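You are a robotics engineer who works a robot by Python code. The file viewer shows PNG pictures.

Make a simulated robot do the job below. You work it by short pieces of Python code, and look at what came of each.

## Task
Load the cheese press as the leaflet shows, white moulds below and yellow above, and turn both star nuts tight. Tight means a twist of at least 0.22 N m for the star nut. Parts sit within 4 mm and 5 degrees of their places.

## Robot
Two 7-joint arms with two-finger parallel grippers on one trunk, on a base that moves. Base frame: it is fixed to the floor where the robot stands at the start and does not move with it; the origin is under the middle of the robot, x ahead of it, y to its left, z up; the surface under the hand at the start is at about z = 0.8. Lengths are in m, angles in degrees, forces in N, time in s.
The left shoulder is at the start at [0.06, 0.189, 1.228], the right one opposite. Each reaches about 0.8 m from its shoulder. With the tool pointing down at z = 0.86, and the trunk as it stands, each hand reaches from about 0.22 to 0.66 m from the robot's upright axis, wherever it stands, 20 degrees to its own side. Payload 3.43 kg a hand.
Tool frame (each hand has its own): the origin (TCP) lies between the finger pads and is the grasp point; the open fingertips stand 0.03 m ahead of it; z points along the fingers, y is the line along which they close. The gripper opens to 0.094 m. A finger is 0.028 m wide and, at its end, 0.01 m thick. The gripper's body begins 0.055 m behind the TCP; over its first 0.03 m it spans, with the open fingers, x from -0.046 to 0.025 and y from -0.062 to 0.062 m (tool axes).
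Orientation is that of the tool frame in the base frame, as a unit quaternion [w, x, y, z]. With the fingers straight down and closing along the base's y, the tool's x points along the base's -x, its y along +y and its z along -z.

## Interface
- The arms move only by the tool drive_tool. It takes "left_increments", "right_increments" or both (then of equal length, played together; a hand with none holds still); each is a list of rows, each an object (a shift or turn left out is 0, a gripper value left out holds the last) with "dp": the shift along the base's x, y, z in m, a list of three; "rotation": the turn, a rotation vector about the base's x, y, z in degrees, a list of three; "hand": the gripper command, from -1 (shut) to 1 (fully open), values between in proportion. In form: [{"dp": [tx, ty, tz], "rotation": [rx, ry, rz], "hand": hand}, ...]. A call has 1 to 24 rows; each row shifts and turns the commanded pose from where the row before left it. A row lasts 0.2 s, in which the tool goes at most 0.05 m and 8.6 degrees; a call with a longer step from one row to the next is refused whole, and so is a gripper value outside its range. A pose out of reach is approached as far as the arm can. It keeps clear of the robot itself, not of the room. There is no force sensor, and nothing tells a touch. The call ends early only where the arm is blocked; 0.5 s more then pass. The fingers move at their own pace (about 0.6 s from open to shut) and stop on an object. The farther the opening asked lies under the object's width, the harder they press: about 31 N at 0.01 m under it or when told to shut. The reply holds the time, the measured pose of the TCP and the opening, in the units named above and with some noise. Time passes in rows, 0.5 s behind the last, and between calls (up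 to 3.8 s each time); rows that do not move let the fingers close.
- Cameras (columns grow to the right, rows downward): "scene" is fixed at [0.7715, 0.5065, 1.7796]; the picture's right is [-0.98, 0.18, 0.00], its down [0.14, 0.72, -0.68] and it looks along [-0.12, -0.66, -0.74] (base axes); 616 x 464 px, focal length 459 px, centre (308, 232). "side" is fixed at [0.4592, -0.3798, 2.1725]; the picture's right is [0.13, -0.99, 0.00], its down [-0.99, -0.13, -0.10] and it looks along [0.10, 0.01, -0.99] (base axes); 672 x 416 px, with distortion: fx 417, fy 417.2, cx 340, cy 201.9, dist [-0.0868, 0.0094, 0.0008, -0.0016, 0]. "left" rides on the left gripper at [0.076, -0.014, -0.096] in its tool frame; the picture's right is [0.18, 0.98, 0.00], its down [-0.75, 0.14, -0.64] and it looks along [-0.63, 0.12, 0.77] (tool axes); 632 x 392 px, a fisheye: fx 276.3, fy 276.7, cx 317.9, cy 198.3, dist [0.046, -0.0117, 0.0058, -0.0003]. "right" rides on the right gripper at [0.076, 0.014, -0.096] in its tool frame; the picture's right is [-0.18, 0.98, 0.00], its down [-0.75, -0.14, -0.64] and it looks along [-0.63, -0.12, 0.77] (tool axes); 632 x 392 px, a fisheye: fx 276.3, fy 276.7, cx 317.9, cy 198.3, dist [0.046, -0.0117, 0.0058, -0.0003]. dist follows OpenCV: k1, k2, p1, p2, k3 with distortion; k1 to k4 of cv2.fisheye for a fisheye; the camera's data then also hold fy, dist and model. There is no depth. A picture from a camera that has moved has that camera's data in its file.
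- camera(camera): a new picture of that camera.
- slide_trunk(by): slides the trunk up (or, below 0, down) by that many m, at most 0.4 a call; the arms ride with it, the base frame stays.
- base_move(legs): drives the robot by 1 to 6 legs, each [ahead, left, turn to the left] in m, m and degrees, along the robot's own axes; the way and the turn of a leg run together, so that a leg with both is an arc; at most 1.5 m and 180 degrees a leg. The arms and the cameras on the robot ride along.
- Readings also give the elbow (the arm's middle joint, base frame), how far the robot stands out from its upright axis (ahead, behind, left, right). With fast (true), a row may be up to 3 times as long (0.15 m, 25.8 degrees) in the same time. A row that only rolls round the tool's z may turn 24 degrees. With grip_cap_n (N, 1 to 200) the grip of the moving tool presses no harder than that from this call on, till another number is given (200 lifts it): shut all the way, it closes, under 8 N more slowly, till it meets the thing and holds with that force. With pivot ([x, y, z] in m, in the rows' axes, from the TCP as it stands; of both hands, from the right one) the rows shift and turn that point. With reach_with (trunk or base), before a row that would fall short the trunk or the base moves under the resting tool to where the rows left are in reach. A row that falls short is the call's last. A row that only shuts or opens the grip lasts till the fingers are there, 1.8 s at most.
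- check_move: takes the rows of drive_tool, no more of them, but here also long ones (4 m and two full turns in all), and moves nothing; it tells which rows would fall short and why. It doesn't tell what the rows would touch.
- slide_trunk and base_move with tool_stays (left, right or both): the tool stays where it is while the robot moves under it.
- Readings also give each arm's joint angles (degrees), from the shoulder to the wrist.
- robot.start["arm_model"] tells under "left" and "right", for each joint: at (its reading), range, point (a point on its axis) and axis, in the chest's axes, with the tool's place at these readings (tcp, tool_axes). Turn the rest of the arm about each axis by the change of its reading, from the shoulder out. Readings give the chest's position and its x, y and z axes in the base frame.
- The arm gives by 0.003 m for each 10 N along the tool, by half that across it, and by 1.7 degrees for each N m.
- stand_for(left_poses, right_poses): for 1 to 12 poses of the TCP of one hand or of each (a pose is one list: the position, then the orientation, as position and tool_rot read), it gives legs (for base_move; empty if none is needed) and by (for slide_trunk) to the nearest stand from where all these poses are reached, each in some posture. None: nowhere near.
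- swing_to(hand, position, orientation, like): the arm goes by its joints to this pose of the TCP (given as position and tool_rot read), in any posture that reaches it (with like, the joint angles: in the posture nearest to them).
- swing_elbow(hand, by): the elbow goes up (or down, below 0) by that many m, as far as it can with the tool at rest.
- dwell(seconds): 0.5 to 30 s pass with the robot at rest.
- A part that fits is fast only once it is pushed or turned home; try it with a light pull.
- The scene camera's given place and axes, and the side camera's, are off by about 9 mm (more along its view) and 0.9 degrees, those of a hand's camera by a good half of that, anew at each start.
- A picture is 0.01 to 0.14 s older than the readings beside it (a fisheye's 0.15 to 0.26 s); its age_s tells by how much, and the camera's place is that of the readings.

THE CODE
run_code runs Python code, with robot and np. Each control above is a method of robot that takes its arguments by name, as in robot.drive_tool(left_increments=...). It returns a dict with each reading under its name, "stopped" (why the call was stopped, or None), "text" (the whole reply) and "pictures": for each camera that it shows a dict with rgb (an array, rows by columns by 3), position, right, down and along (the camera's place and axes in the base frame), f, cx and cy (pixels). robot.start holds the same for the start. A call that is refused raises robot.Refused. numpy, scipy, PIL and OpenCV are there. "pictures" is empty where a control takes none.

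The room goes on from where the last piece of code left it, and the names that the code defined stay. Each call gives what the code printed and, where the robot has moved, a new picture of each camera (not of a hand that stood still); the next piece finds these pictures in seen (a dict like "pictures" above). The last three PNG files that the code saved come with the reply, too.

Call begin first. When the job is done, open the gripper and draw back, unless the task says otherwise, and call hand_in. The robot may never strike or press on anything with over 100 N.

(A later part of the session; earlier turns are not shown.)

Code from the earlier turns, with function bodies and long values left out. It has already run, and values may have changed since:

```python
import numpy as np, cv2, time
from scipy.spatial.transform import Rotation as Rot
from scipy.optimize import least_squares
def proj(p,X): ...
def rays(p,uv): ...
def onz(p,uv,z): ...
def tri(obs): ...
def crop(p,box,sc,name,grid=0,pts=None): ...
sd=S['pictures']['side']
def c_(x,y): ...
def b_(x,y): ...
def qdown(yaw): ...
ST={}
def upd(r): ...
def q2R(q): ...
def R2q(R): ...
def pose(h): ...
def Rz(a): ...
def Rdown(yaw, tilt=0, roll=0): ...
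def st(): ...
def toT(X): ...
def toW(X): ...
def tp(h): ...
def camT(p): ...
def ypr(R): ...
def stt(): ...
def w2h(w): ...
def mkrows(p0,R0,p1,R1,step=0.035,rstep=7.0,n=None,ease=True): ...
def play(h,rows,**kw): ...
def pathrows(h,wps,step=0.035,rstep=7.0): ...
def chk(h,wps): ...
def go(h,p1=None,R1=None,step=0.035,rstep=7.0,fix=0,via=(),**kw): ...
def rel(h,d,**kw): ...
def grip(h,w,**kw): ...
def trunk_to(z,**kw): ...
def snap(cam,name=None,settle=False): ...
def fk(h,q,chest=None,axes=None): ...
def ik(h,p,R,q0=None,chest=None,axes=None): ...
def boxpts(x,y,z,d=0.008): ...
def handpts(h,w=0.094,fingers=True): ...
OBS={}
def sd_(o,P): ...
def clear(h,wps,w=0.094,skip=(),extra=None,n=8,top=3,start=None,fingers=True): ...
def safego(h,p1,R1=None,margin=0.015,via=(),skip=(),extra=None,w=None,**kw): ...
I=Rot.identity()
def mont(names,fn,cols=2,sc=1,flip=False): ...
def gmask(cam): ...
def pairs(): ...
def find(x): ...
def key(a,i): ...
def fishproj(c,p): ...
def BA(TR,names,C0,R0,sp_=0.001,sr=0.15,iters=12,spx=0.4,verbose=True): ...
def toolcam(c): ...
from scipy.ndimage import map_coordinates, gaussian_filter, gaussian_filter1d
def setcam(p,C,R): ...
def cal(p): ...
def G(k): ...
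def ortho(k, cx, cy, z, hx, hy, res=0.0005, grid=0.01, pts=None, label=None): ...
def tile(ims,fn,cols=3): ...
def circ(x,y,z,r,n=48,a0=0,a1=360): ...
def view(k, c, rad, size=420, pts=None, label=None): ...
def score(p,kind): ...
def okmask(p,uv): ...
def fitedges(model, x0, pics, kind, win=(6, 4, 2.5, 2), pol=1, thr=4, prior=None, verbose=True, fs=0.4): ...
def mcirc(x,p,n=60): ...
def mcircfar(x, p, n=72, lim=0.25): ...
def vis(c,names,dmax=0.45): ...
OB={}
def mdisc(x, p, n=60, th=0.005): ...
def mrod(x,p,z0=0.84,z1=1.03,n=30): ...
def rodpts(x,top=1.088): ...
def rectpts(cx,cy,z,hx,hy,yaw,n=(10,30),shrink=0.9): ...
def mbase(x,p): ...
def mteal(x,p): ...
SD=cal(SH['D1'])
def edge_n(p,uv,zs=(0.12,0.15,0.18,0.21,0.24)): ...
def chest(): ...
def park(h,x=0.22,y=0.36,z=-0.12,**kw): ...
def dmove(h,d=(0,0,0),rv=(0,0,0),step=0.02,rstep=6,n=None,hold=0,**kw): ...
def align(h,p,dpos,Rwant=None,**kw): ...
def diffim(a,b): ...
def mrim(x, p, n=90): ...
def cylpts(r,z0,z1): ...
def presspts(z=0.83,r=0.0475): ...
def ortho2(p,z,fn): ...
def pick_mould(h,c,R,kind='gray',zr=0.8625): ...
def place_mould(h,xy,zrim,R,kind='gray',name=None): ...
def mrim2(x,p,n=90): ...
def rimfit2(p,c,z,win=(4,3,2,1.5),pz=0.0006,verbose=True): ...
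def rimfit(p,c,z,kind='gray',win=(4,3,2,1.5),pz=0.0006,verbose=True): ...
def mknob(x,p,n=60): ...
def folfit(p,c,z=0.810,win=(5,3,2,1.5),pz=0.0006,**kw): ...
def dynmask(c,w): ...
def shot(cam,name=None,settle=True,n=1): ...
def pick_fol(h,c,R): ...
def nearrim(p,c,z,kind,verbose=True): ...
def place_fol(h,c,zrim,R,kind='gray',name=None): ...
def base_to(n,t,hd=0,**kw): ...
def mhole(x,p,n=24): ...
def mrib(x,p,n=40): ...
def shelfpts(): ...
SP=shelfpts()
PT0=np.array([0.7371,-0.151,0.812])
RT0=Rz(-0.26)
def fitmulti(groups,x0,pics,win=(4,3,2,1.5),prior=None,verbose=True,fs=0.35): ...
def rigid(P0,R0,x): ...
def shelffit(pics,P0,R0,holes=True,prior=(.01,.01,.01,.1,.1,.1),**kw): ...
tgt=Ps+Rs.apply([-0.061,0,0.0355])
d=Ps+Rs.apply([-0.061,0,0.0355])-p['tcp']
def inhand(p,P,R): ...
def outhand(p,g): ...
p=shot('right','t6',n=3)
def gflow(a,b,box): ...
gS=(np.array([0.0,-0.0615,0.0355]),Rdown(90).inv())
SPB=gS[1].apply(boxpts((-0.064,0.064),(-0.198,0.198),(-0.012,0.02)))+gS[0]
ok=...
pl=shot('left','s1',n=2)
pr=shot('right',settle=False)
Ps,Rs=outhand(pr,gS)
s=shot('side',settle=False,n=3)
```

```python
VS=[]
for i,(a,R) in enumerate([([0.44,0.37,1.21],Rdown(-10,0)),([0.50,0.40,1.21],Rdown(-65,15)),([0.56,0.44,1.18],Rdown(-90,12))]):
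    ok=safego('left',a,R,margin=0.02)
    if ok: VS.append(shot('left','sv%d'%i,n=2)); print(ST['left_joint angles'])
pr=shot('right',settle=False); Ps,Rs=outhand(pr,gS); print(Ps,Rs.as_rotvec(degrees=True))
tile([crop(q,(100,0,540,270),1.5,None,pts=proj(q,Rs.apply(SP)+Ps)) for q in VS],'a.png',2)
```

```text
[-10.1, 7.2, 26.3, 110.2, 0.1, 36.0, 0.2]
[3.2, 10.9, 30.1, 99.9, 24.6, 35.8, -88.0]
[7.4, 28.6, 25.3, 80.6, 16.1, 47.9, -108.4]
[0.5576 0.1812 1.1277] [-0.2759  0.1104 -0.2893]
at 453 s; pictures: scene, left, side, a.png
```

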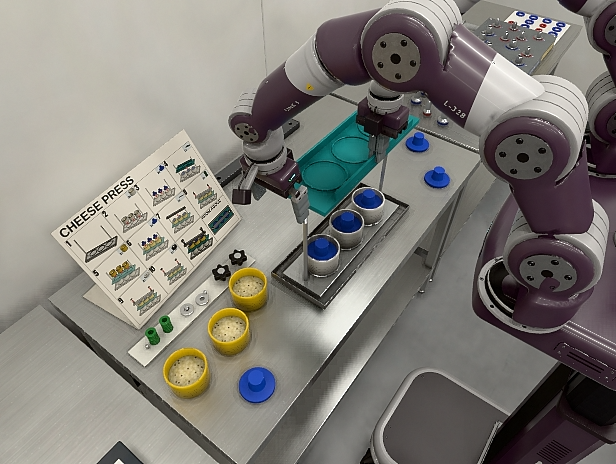

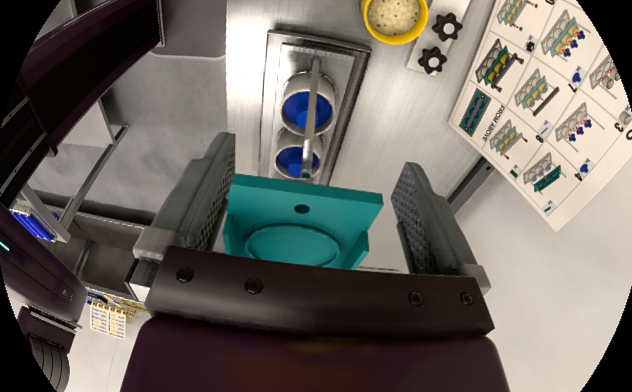

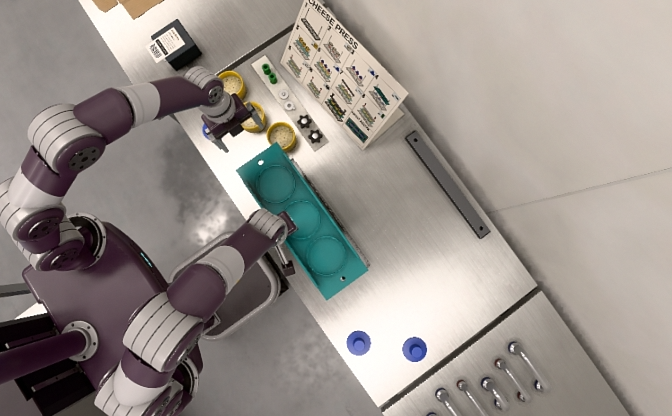

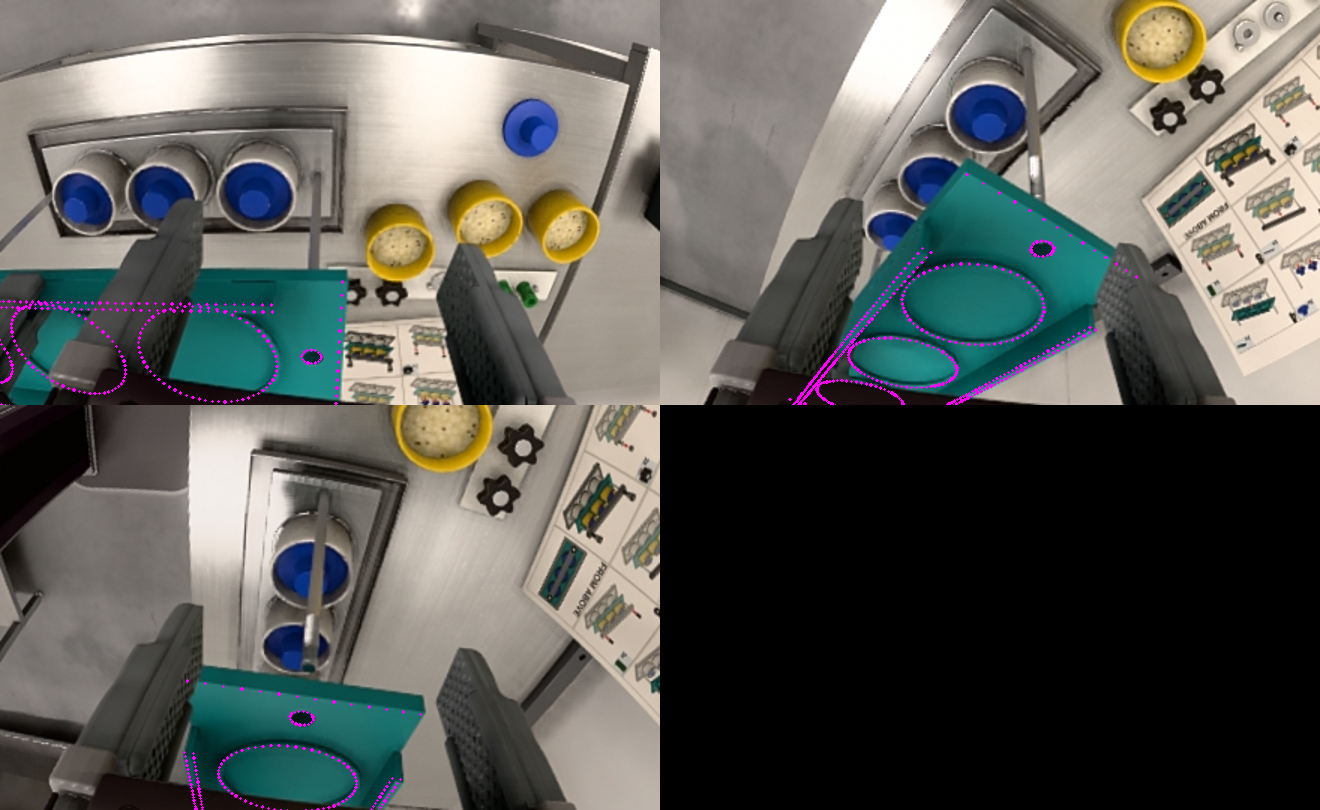

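```python
def rodfit(pics,c,z0=0.93,z1=1.035,**kw):
    return fitmulti([(lambda x,p:mrod(np.r_[x,0.0049,0,0],p,z0,z1,40),'gray',0,1.5)],c[:2],pics,win=(3,2,1.5),prior=[0.002,0.002],**kw)
def holefit(pics,c,kind='teal',r=0.0064,pz=0.003,win=(4,3,2,1.5),pol=-1,**kw):
    return fitmulti([(mhole,kind,pol,2)],[*c,r],pics,win=win,prior=[0.01,0.01,pz,0.001],**kw)
hA=holefit(VS,Ps+Rs.apply([0,0.18,0])); rA=rodfit(VS,[0.5595,0.3597]); print(hA[:2]-rA)
hA=holefit(VS,Ps+Rs.apply([0,0.18,0]),kind='gray')
ok=safego('left',[0.385,0.33,1.17],Rdown(-25,8),via=[([0.48,0.45,1.21],Rdown(-60,8)),([0.39,0.40,1.2],Rdown(-30,8))],margin=0.02); print(ok)
q=shot('left','sv3',n=3); stt()
hB0=Ps+Rs.apply([0,-0.18,0])
crop(q,(0,0,632,280),2,'a.png',pts=proj(q,[hB0,hA[:3]]))
tile([view(q,[0.5581,0,1.08],0.07,600,pts=np.r_[circ(*hB0,0.0064,12),[[0.5581,-0.0003,z] for z in np.arange(1.0,1.09,0.01)]]),view(q,[0.5595,0.36,1.08],0.07,600,pts=np.r_[circ(*hA,12),[[0.5595,0.3597,z] for z in np.arange(1.0,1.09,0.01)]])],'b.png')
```

```text
fit [0.5589 0.3619 1.1275 0.0061] n [24, 24, 24] med 0.26
  fit [0.5602 0.3604] n [68, 60, 78] med 0.25
[-0.0013  0.0016]
  fit [0.5588 0.3619 1.1275 0.0064] n [24, 24, 24] med 0.24
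True
left [0.3869 0.3289 1.1687] [-25.54   8.19  -0.11] w 0.0938 [-19.4, 0.6, 35.3, 122.2, 3.7, 13.9, -9.5]
right [0.4966 0.1811 1.1634] [89.71 -0.08 -0.21] w 0.0059 [-19.4, 25.8, 22.2, 95.6, -0.3, 36.2, -70.2]
chest [0.0607 0.2382 1.343 ] hd 0.0 t 457.4 stopped None
at 457 s; pictures: scene, left, side, a.png, b.png
```

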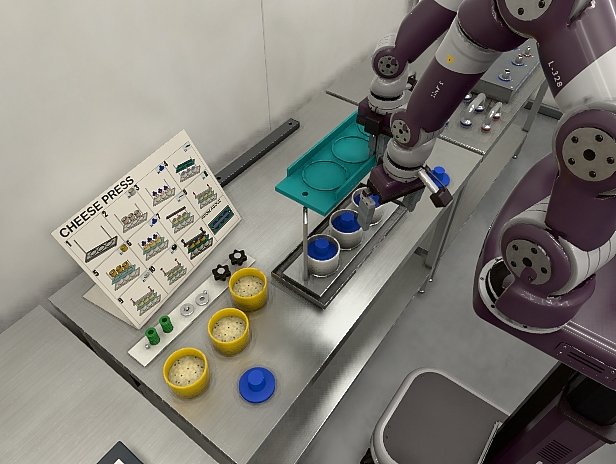

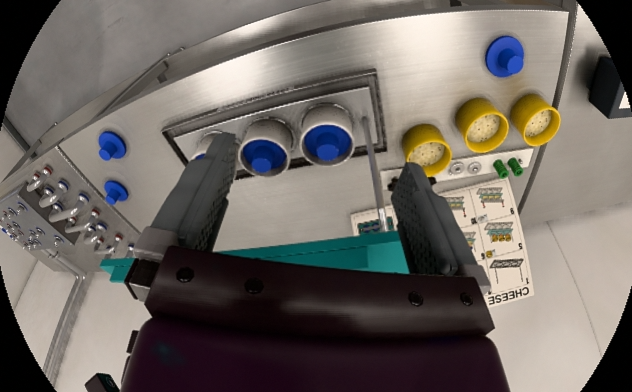

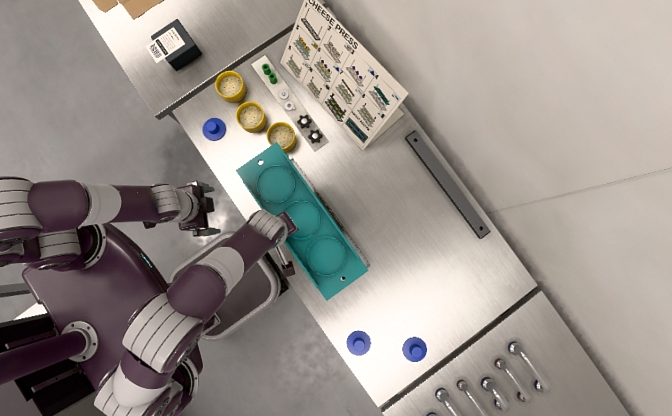

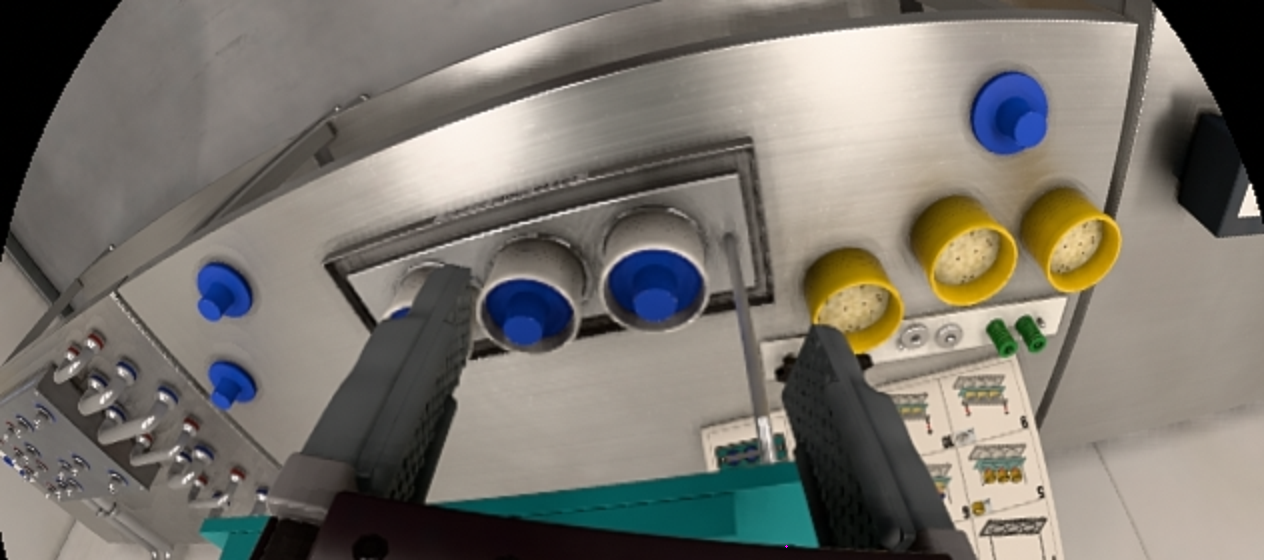

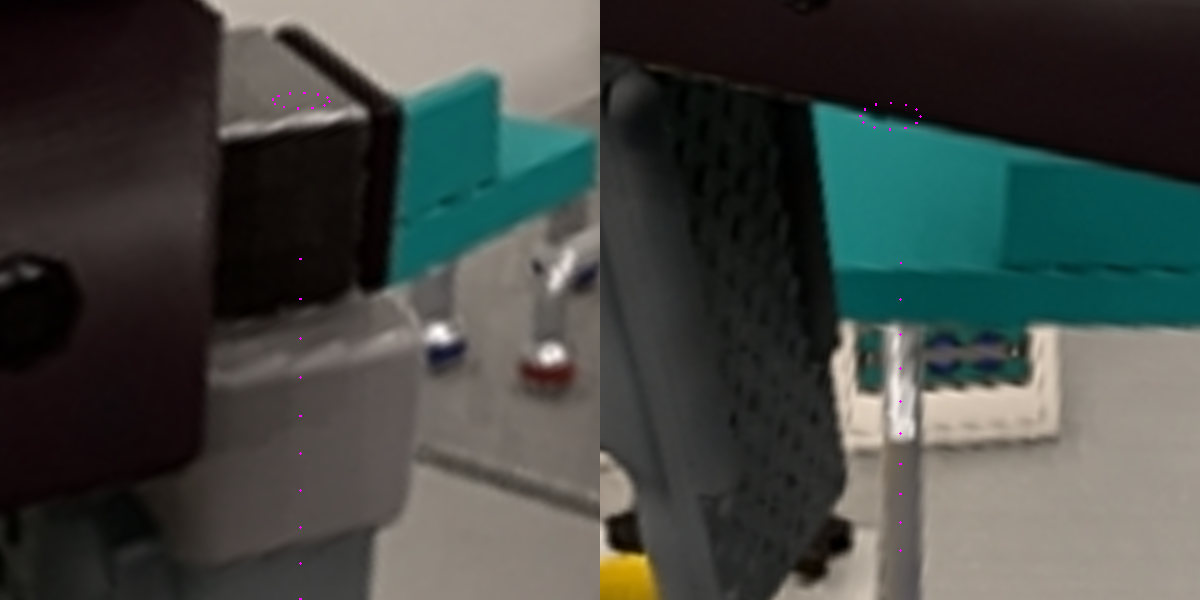

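```python
ok=safego('left',[0.555,0.44,1.18],Rdown(-88,10),via=[([0.39,0.40,1.2],Rdown(-30,8)),([0.48,0.45,1.21],Rdown(-60,8))],margin=0.02); print(ok)
s=shot('side',n=6); q=shot('left','sv4',n=2,settle=False); pr=shot('right',settle=False); Ps,Rs=outhand(pr,gS); print(Ps,Rs.as_rotvec(degrees=True))
sd0=camT(sd); sd0['cam']='side'; sd0=cal(sd0)
def mrect(x,p,z):
    P_,N=rectpts(x[0],x[1],z,x[3],x[4],x[2],n=(14,80),shrink=0.95); return P_,P_+N*0.0005
for k in ('teal',):
    print('now'); xr=fitmulti([(lambda x,p:mrect(x,p,1.1275),k,1,4)],[Ps[0],Ps[1],-0.005,0.064,0.2],[s]); print(np.degrees(xr[2]))
    print('start'); xr=fitmulti([(lambda x,p:mrect(x,p,0.812),k,1,4)],[0.7371,-0.151,-0.005,0.064,0.2],[SD,sd0]); print(np.degrees(xr[2]))
for sgn in(1,-1): holefit([s],Ps+Rs.apply([0,sgn*0.18,0]),pz=1e-5,win=(2,1.5))
tile([ortho(a,c[0],c[1],z,0.02,0.02,res=0.0001,grid=0.005,pts=circ(c[0],c[1],z,0.005,16),label='x') for c in(OB['rodA'],OB['rodB']) for a,z in((SD,1.088),(sd0,1.088),(s,1.1275))],'a.png',3)
hA=holefit([q],Ps+Rs.apply([0,0.18,0]),kind='gray',pz=0.0005); print(rodfit([q],[0.5595,0.3597]))
```

```text
True
[0.5582 0.1801 1.128 ] [-0.1746 -0.2054 -0.3425]
now
  fit [ 0.5566  0.1815 -0.0066  0.0661  0.2013] n [169] med 0.1
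-0.3769438616754507
start
  fit [ 0.739  -0.1533 -0.0042  0.0659  0.201 ] n [188, 188] med 0.07
-0.2403997342193404
  fit [0.558  0.3623 1.1275 0.0063] n [24] med 0.06
  fit [0.5556 0.0002 1.1286 0.0058] n [24] med 0.06
  fit [0.5582 0.3608 1.1275 0.0064] n [24] med 0.1
  fit [0.5591 0.3599] n [75] med 0.16
[0.5591 0.3599]
at 462 s; pictures: scene, left, side, a.png
```

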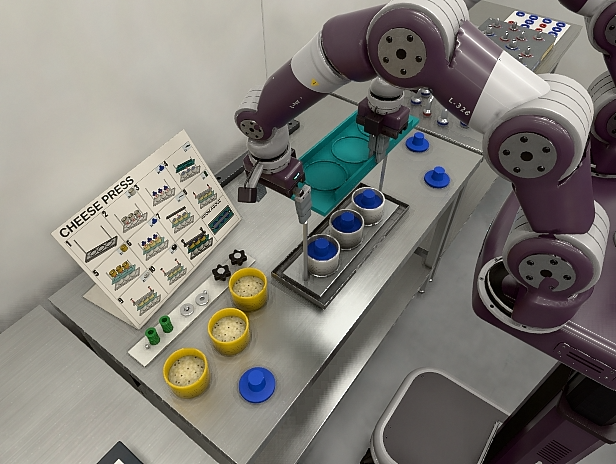

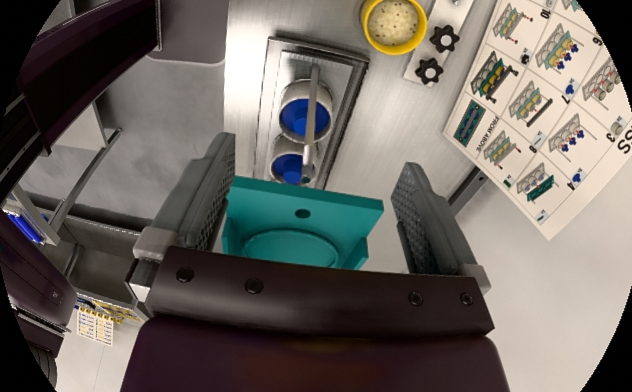

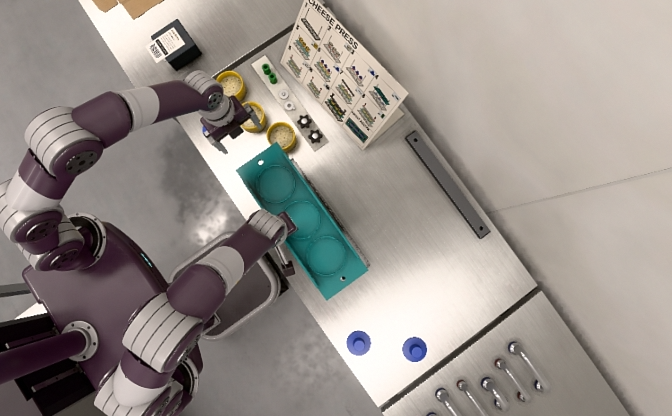

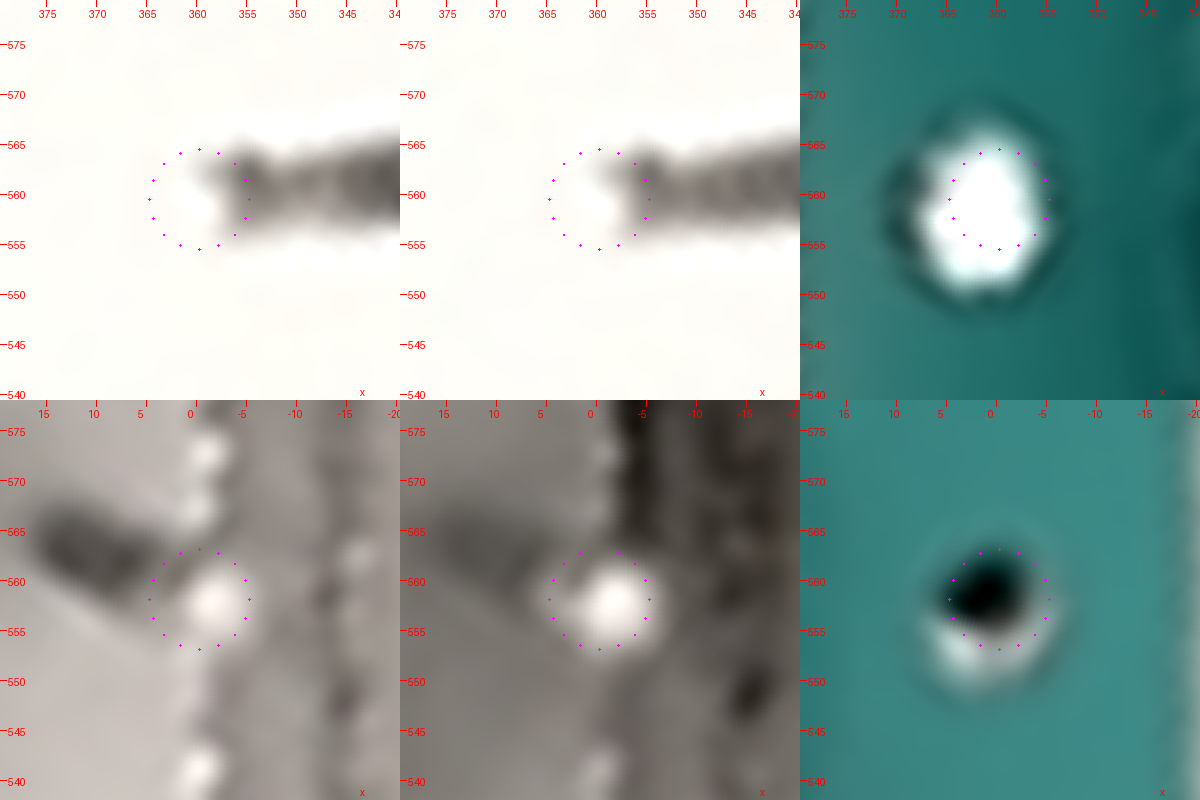

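```python
dmove('right',[0.0015,-0.0016,-0.0235],[0.2,0,0.11],step=0.008)
def shelfcheck(z):
    s=shot('side',n=4); q=shot('left',n=2,settle=False); pr=shot('right',settle=False); Ps,Rs=outhand(pr,gS); print('read',Ps,Rs.as_rotvec(degrees=True))
    xr=fitmulti([(lambda x,p:mrect(x,p,Ps[2]),'teal',1,4)],[Ps[0],Ps[1],-0.005,0.066,0.201],[s],verbose=False); print('side',xr[:2],np.degrees(xr[2]))
    hA=holefit([q],Ps+Rs.apply([0,0.18,0]),kind='gray',pz=0.0005,verbose=False); rA=rodfit([q],[0.5595,0.3597],verbose=False); print('holeA',hA,'rodA',rA)
    tile([view(q,[0.5595,0.36,1.09],0.035,600,pts=circ(*hA,12)),ortho(s,0.558,0,Ps[2],0.02,0.02,res=0.0001,grid=0.005,pts=circ(0.5577,-0.0015,Ps[2],0.005,16),label='B')],'a.png')
    return Ps,Rs,hA,rA
o=shelfcheck(1.104)
```

```text
read [0.5585 0.1802 1.1053] [-0.0739 -0.1656 -0.3144]
side [0.5581 0.1807] -0.3492267770078096
holeA [0.5595 0.3605 1.1051 0.0064] rodA [0.5588 0.3603]
at 463 s; pictures: scene, right, side, a.png
```

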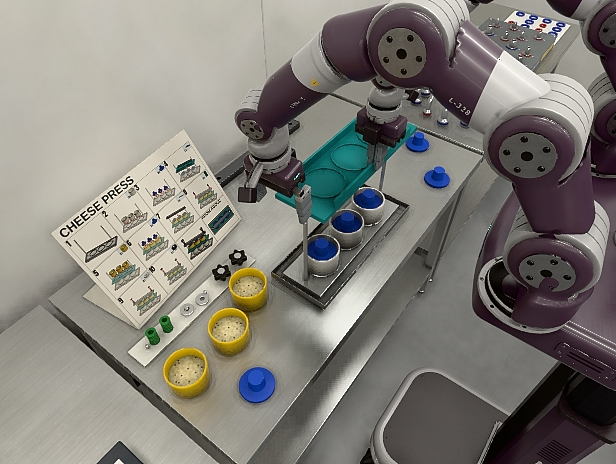

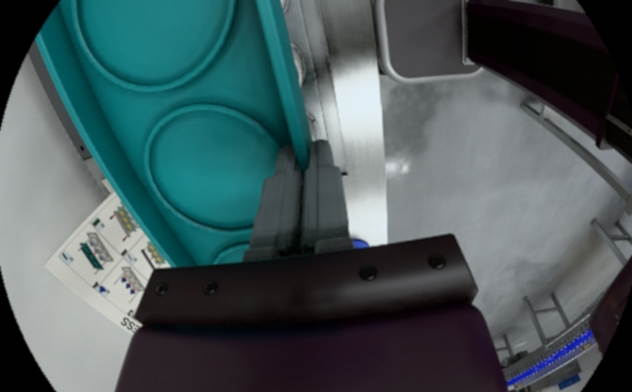

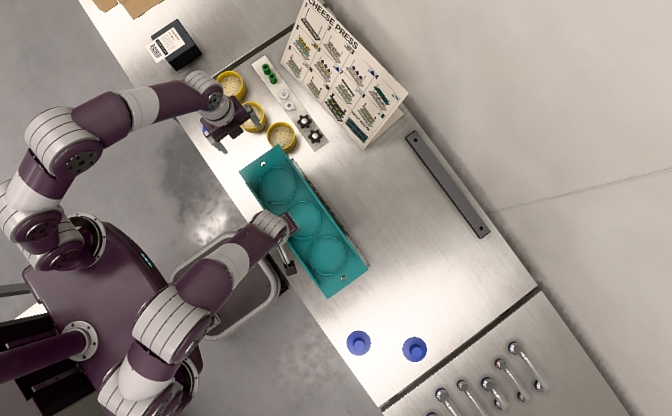

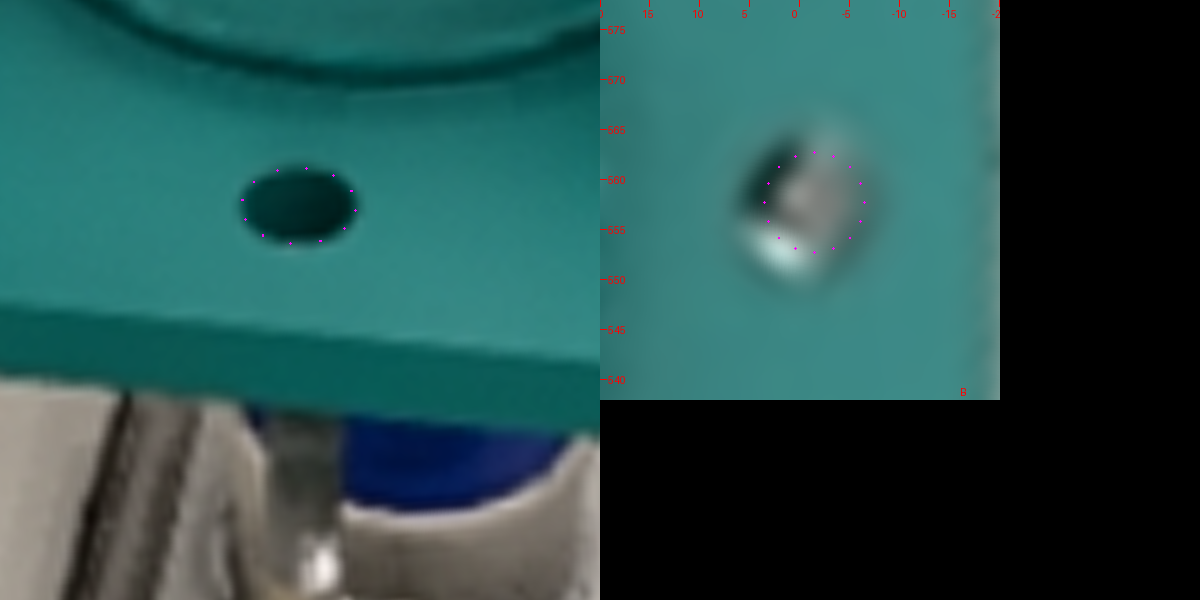

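```python
dmove('right',[-0.0002,-0.0005,0],[0,0,0.07],n=1)
dmove('right',[0,0,-0.009],step=0.002)
o=shelfcheck(1.096)
pr=shot('right',settle=False,n=2); print([gflow('t6',pr,bx) for bx in((70,20,160,100),(140,100,230,220),(170,20,250,100))])
```

```text
read [0.5589 0.1789 1.0965] [ 0.1329  0.1714 -0.3035]
side [0.5583 0.1797] -0.3621547241147578
holeA [0.5595 0.3596 1.0969 0.0064] rodA [0.5589 0.3602]
[(array([-0.21, -0.21], dtype=float32), 0.98), (array([-0.22, -0.02], dtype=float32), 0.97), (array([ 0.12, -0.16], dtype=float32), 0.98)]
at 466 s; pictures: scene, right, side, a.png
```

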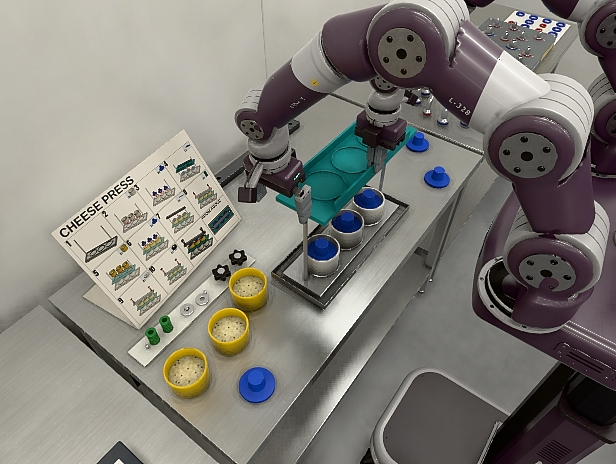

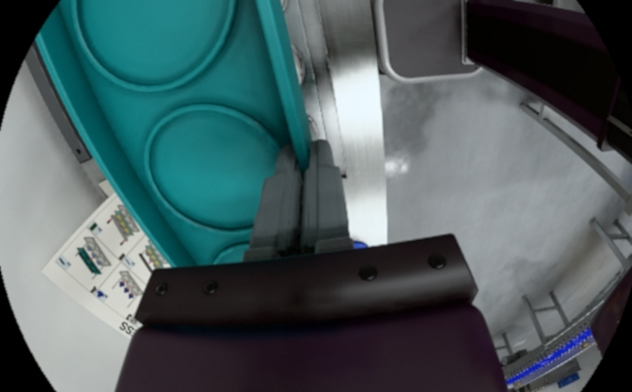

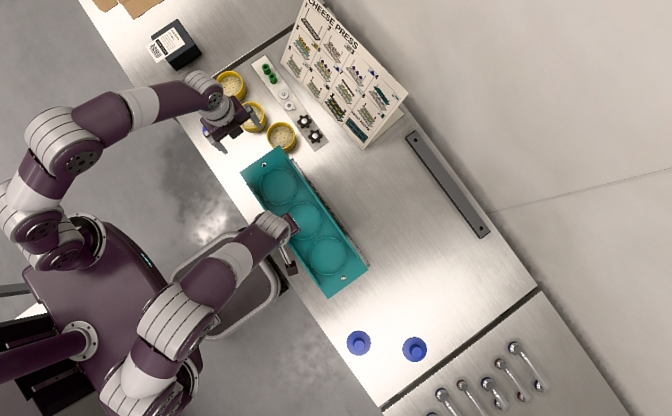

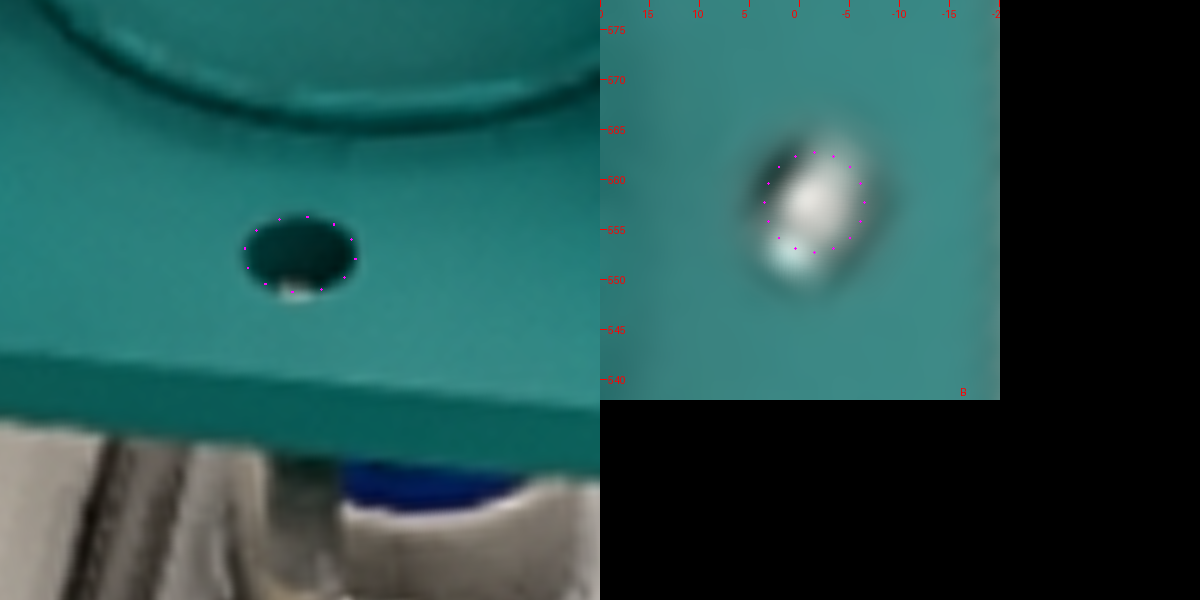

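```python
dmove('right',[0,0,-0.02],step=0.004)
o=shelfcheck(1.076)
pr=shot('right',settle=False,n=2); print([gflow('t6',pr,bx) for bx in((70,20,160,100),(140,100,230,220),(170,20,250,100))])
s=shot('scene',settle=False,n=2); crop(s,(270,110,430,240),6,'b.png'); stt()
```

```text
read [0.5588 0.1787 1.0754] [ 0.1363  0.2164 -0.2654]
side [0.5582 0.1795] -0.35249392851866274
holeA [0.559  0.3588 1.0759 0.0073] rodA [0.5589 0.3601]
[(array([-0.1 , -0.18], dtype=float32), 0.98), (array([-0.17,  0.06], dtype=float32), 0.96), (array([-0.02, -0.14], dtype=float32), 0.98)]
left [0.5539 0.4415 1.1802] [-87.81   9.65   0.21] w 0.0938 [6.5, 27.1, 26.0, 82.2, 13.6, 46.0, -103.7]
right [0.4979 0.1793 1.111 ] [89.71  0.08  0.21] w 0.0059 [-18.8, 31.8, 25.1, 93.3, 0.3, 29.7, -71.3]
chest [0.0606 0.2391 1.3423] hd 0.0 t 467.8 stopped None
at 468 s; pictures: scene, right, side, a.png, b.png
```

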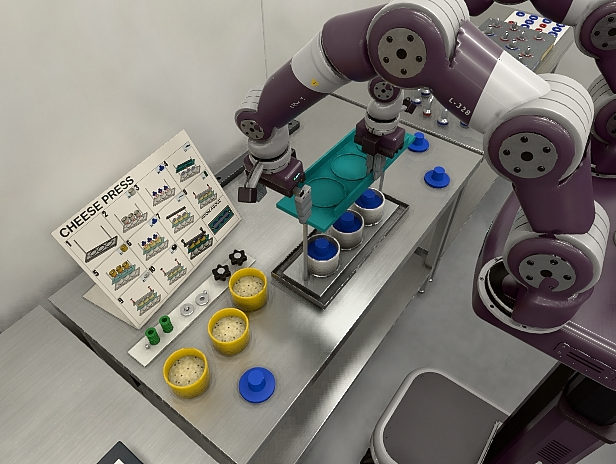

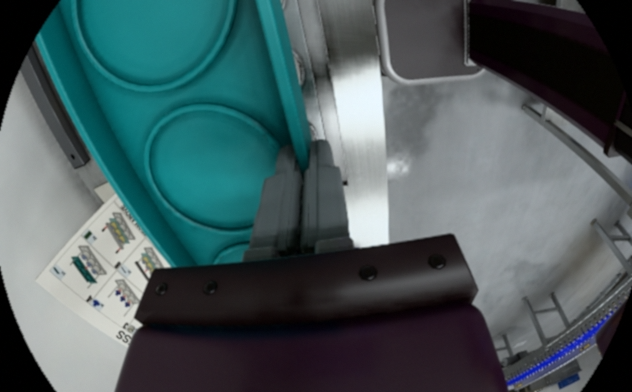

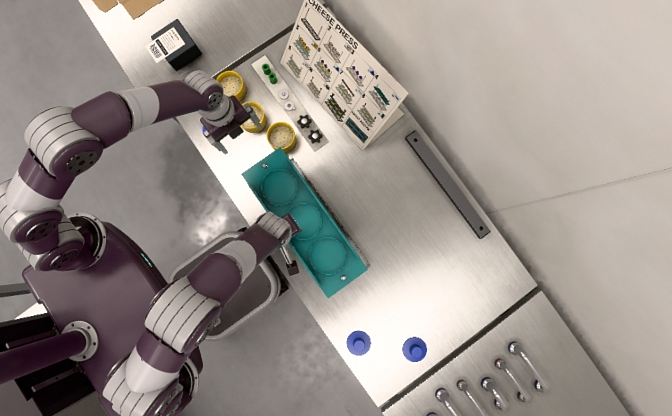

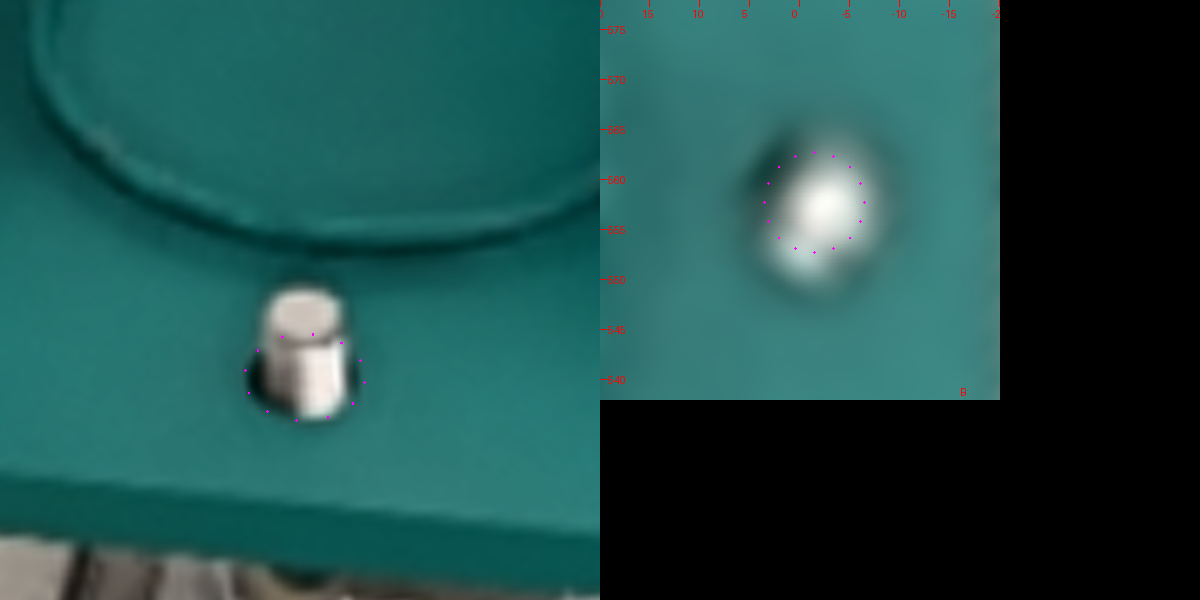

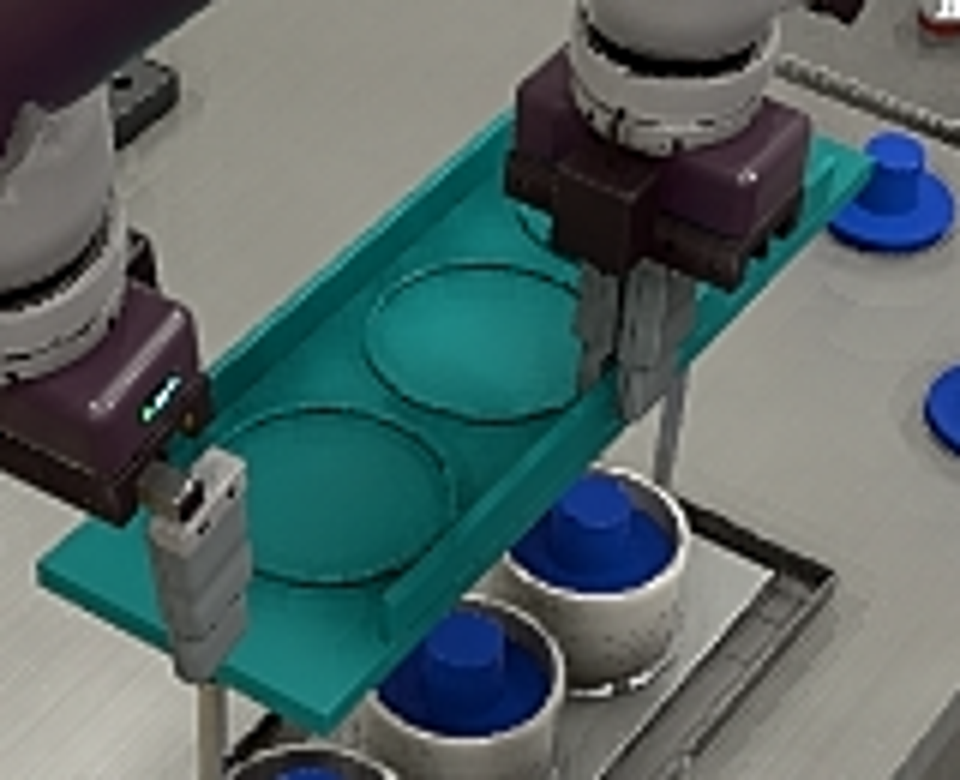

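```python
dmove('right',[-0.0002,0.0007,0],n=1)
def slip(ref,boxes=((70,20,160,100),(140,100,230,220),(170,20,250,100))):
    pr=shot('right'); f=np.array([gflow(ref,pr,bx)[0] for bx in boxes]); return pr,np.abs(f).max()
for i,dz in enumerate((0.04,0.04,0.04,0.03)):
    ok=dmove('right',[0,0,-dz],step=0.008)
    pr,m=slip('t6'); Ps,Rs=outhand(pr,gS); print(Ps,Rs.as_rotvec(degrees=True),m,ST['right_joint angles'])
    if not ok or m>1.5: break
q=shot('left',settle=False); tile([view(q,[0.5595,0.36,Ps[2]],0.035,600,pts=circ(0.5595,0.3597,Ps[2],0.0064,12))],'a.png')
```

```text
[0.5598 0.1787 1.0365] [ 0.1108  0.2135 -0.2899] 0.18 [-18.9, 37.1, 26.9, 90.6, 0.4, 25.3, -71.3]
[0.5586 0.1793 0.9953] [ 0.0885  0.2355 -0.2794] 0.24 [-19.0, 42.9, 28.5, 87.3, 0.5, 21.2, -71.3]
[0.5592 0.1804 0.9555] [ 0.0951  0.1499 -0.3533] 0.32 [-19.1, 49.1, 29.4, 83.2, 0.3, 18.2, -71.0]
[0.5577 0.1806 0.9254] [ 0.245  -0.0863  0.1398] 0.41 [-19.0, 54.0, 30.0, 79.8, 0.6, 15.8, -71.8]
at 476 s; pictures: scene, right, side, a.png
```

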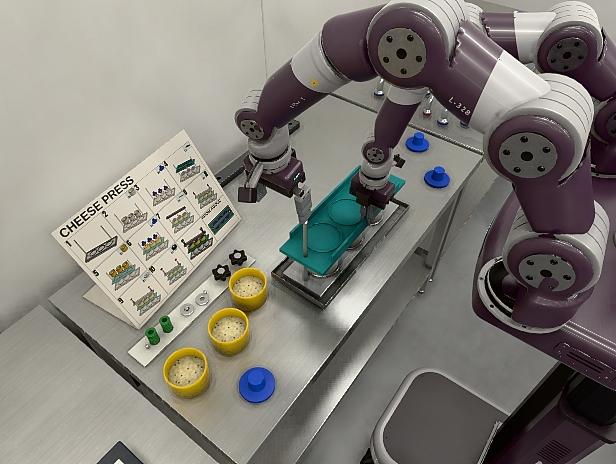

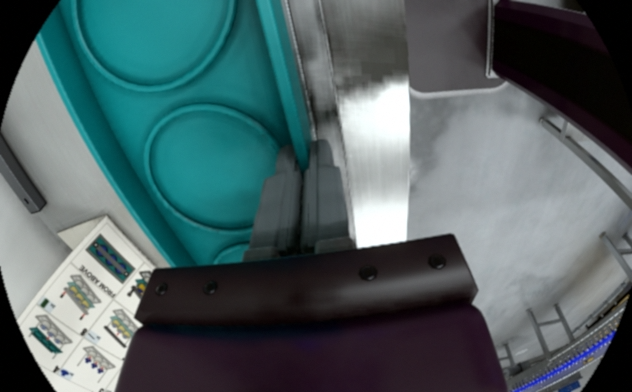

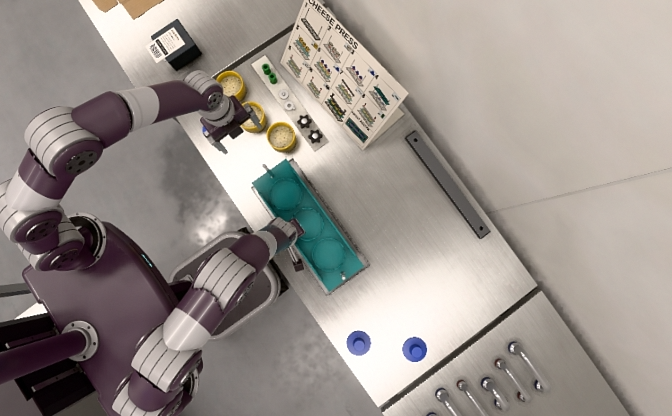

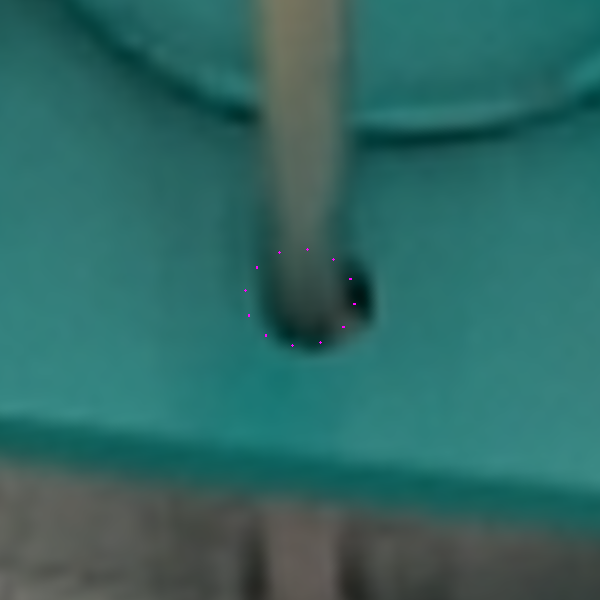

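```python
dmove('right',[0.0007,-0.0003,-0.002],[-0.15,0,-0.3],n=2)
for i in range(4):
    pr,m=slip('t6'); Ps,Rs=outhand(pr,gS); print(Ps,Rs.as_rotvec(degrees=True),[gflow('t6',pr,bx)[0] for bx in((70,20,160,100),(140,100,230,220))])
    if m>0.9 or Ps[2]<0.9175: break
    dmove('right',[0,0,-0.002],n=1)
q=shot('left',settle=False); tile([view(q,[0.5595,0.36,Ps[2]],0.035,600,pts=circ(0.5595,0.3597,Ps[2],0.0064,12))],'a.png')
```

```text
[0.5592 0.1779 0.9234] [ 0.0837 -0.0311 -0.3333] [array([-0.15, -0.09], dtype=float32), array([-0.02, -0.1 ], dtype=float32)]
[0.5589 0.1794 0.9219] [ 0.0584 -0.1479 -0.3862] [array([-0.13, -0.11], dtype=float32), array([-0.06, -0.14], dtype=float32)]
[0.5598 0.1785 0.9204] [-0.1989 -0.1514 -0.421 ] [array([-0.17, -0.07], dtype=float32), array([-0.01, -0.11], dtype=float32)]
[0.5589 0.1783 0.9207] [-0.2877 -0.3141 -0.2986] [array([-0.65,  0.04], dtype=float32), array([-0.36,  0.03], dtype=float32)]
at 481 s; pictures: scene, right, side, a.png
```

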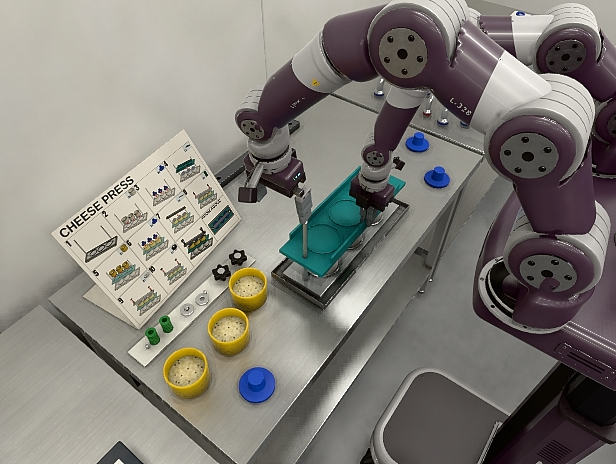

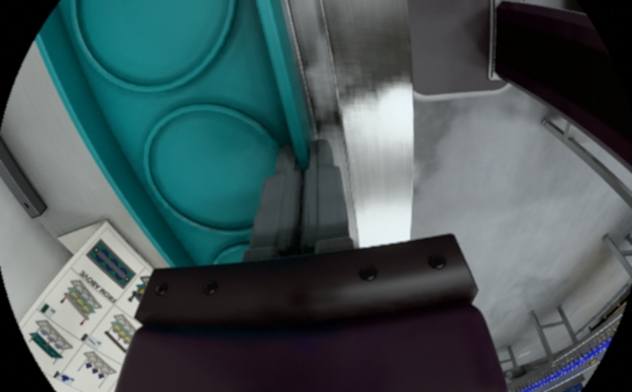

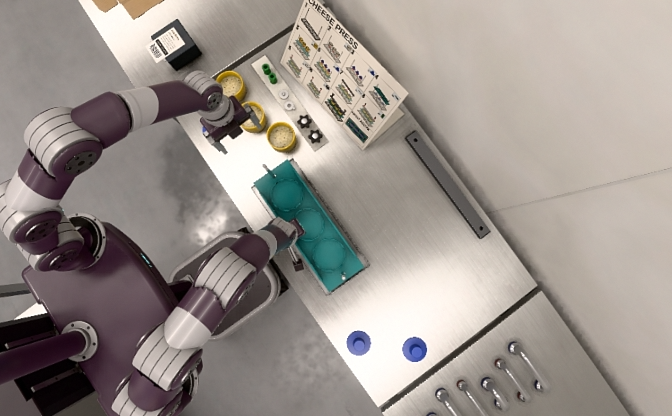

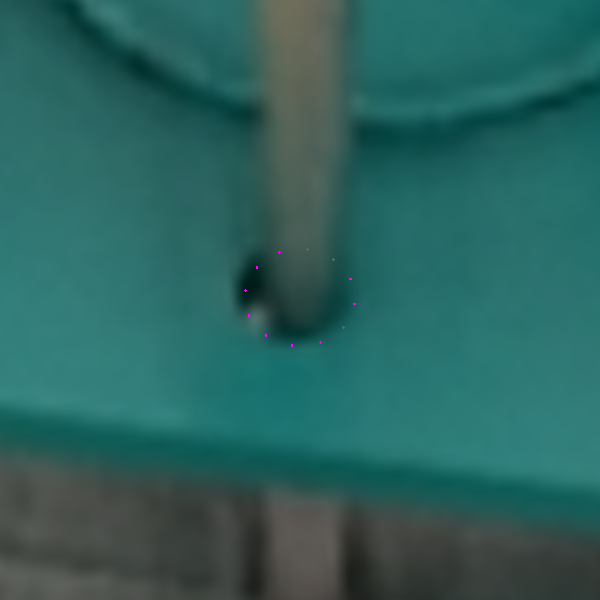

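```python
dmove('right',[0,0,0.003],n=2)
grip('right',0.02); dmove('right',[0,0,0.05],step=0.01)
for k in('shelf','rhand'): OBS.pop(k)
OBS['shelf']=('box',np.array([0.5588,0.1795,0.9145]),np.array([0.064,0.2,0.0105]),I)
OBS['ribF']=('box',np.array([0.4978,0.1795,0.93]),np.array([0.003,0.162,0.011]),I); OBS['ribB']=('box',np.array([0.6198,0.1795,0.93]),np.array([0.003,0.162,0.011]),I)
print(safego('right',[0.36,0.02,1.2],Rdown(20),via=[([0.44,0.16,1.10],Rdown(80))]))
print(park('right',x=0.24,y=0.30,z=-0.12))
VS=[]
for i,(a,R) in enumerate([([0.55,0.30,1.16],Rdown(-80,0)),([0.52,0.18,1.08],Rdown(-5,0)),([0.54,0.16,1.06],Rdown(-70,0))]):
    via=[([0.53,0.22,1.16],Rdown(-20,0))] if i==1 else []
    ok=safego('left',a,R,margin=0.02,via=via)
    if ok: VS.append(shot('left','sw%d'%i,n=2))
Ps,Rs=shelffit(VS,np.array([0.559,0.179,0.9205]),Rz(-0.3),holes=False); print(Ps,Rs.as_rotvec(degrees=True))
tile([ortho(q,0.559,0.18,0.9235,0.075,0.21,res=0.0003,grid=0.02,pts=Rs.apply(SP)+Ps,label='v') for q in VS],'a.png',1)
```

```text
True
True
  fit [ 0.0008  0.0006  0.0013  0.0009  0.0075 -0.0014] n [173, 155, 146, 100, 77, 74] med 0.28
[0.5598 0.1796 0.9218] [ 0.0515  0.4276 -0.381 ]
at 500 s; pictures: scene, right, left, side, a.png
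```

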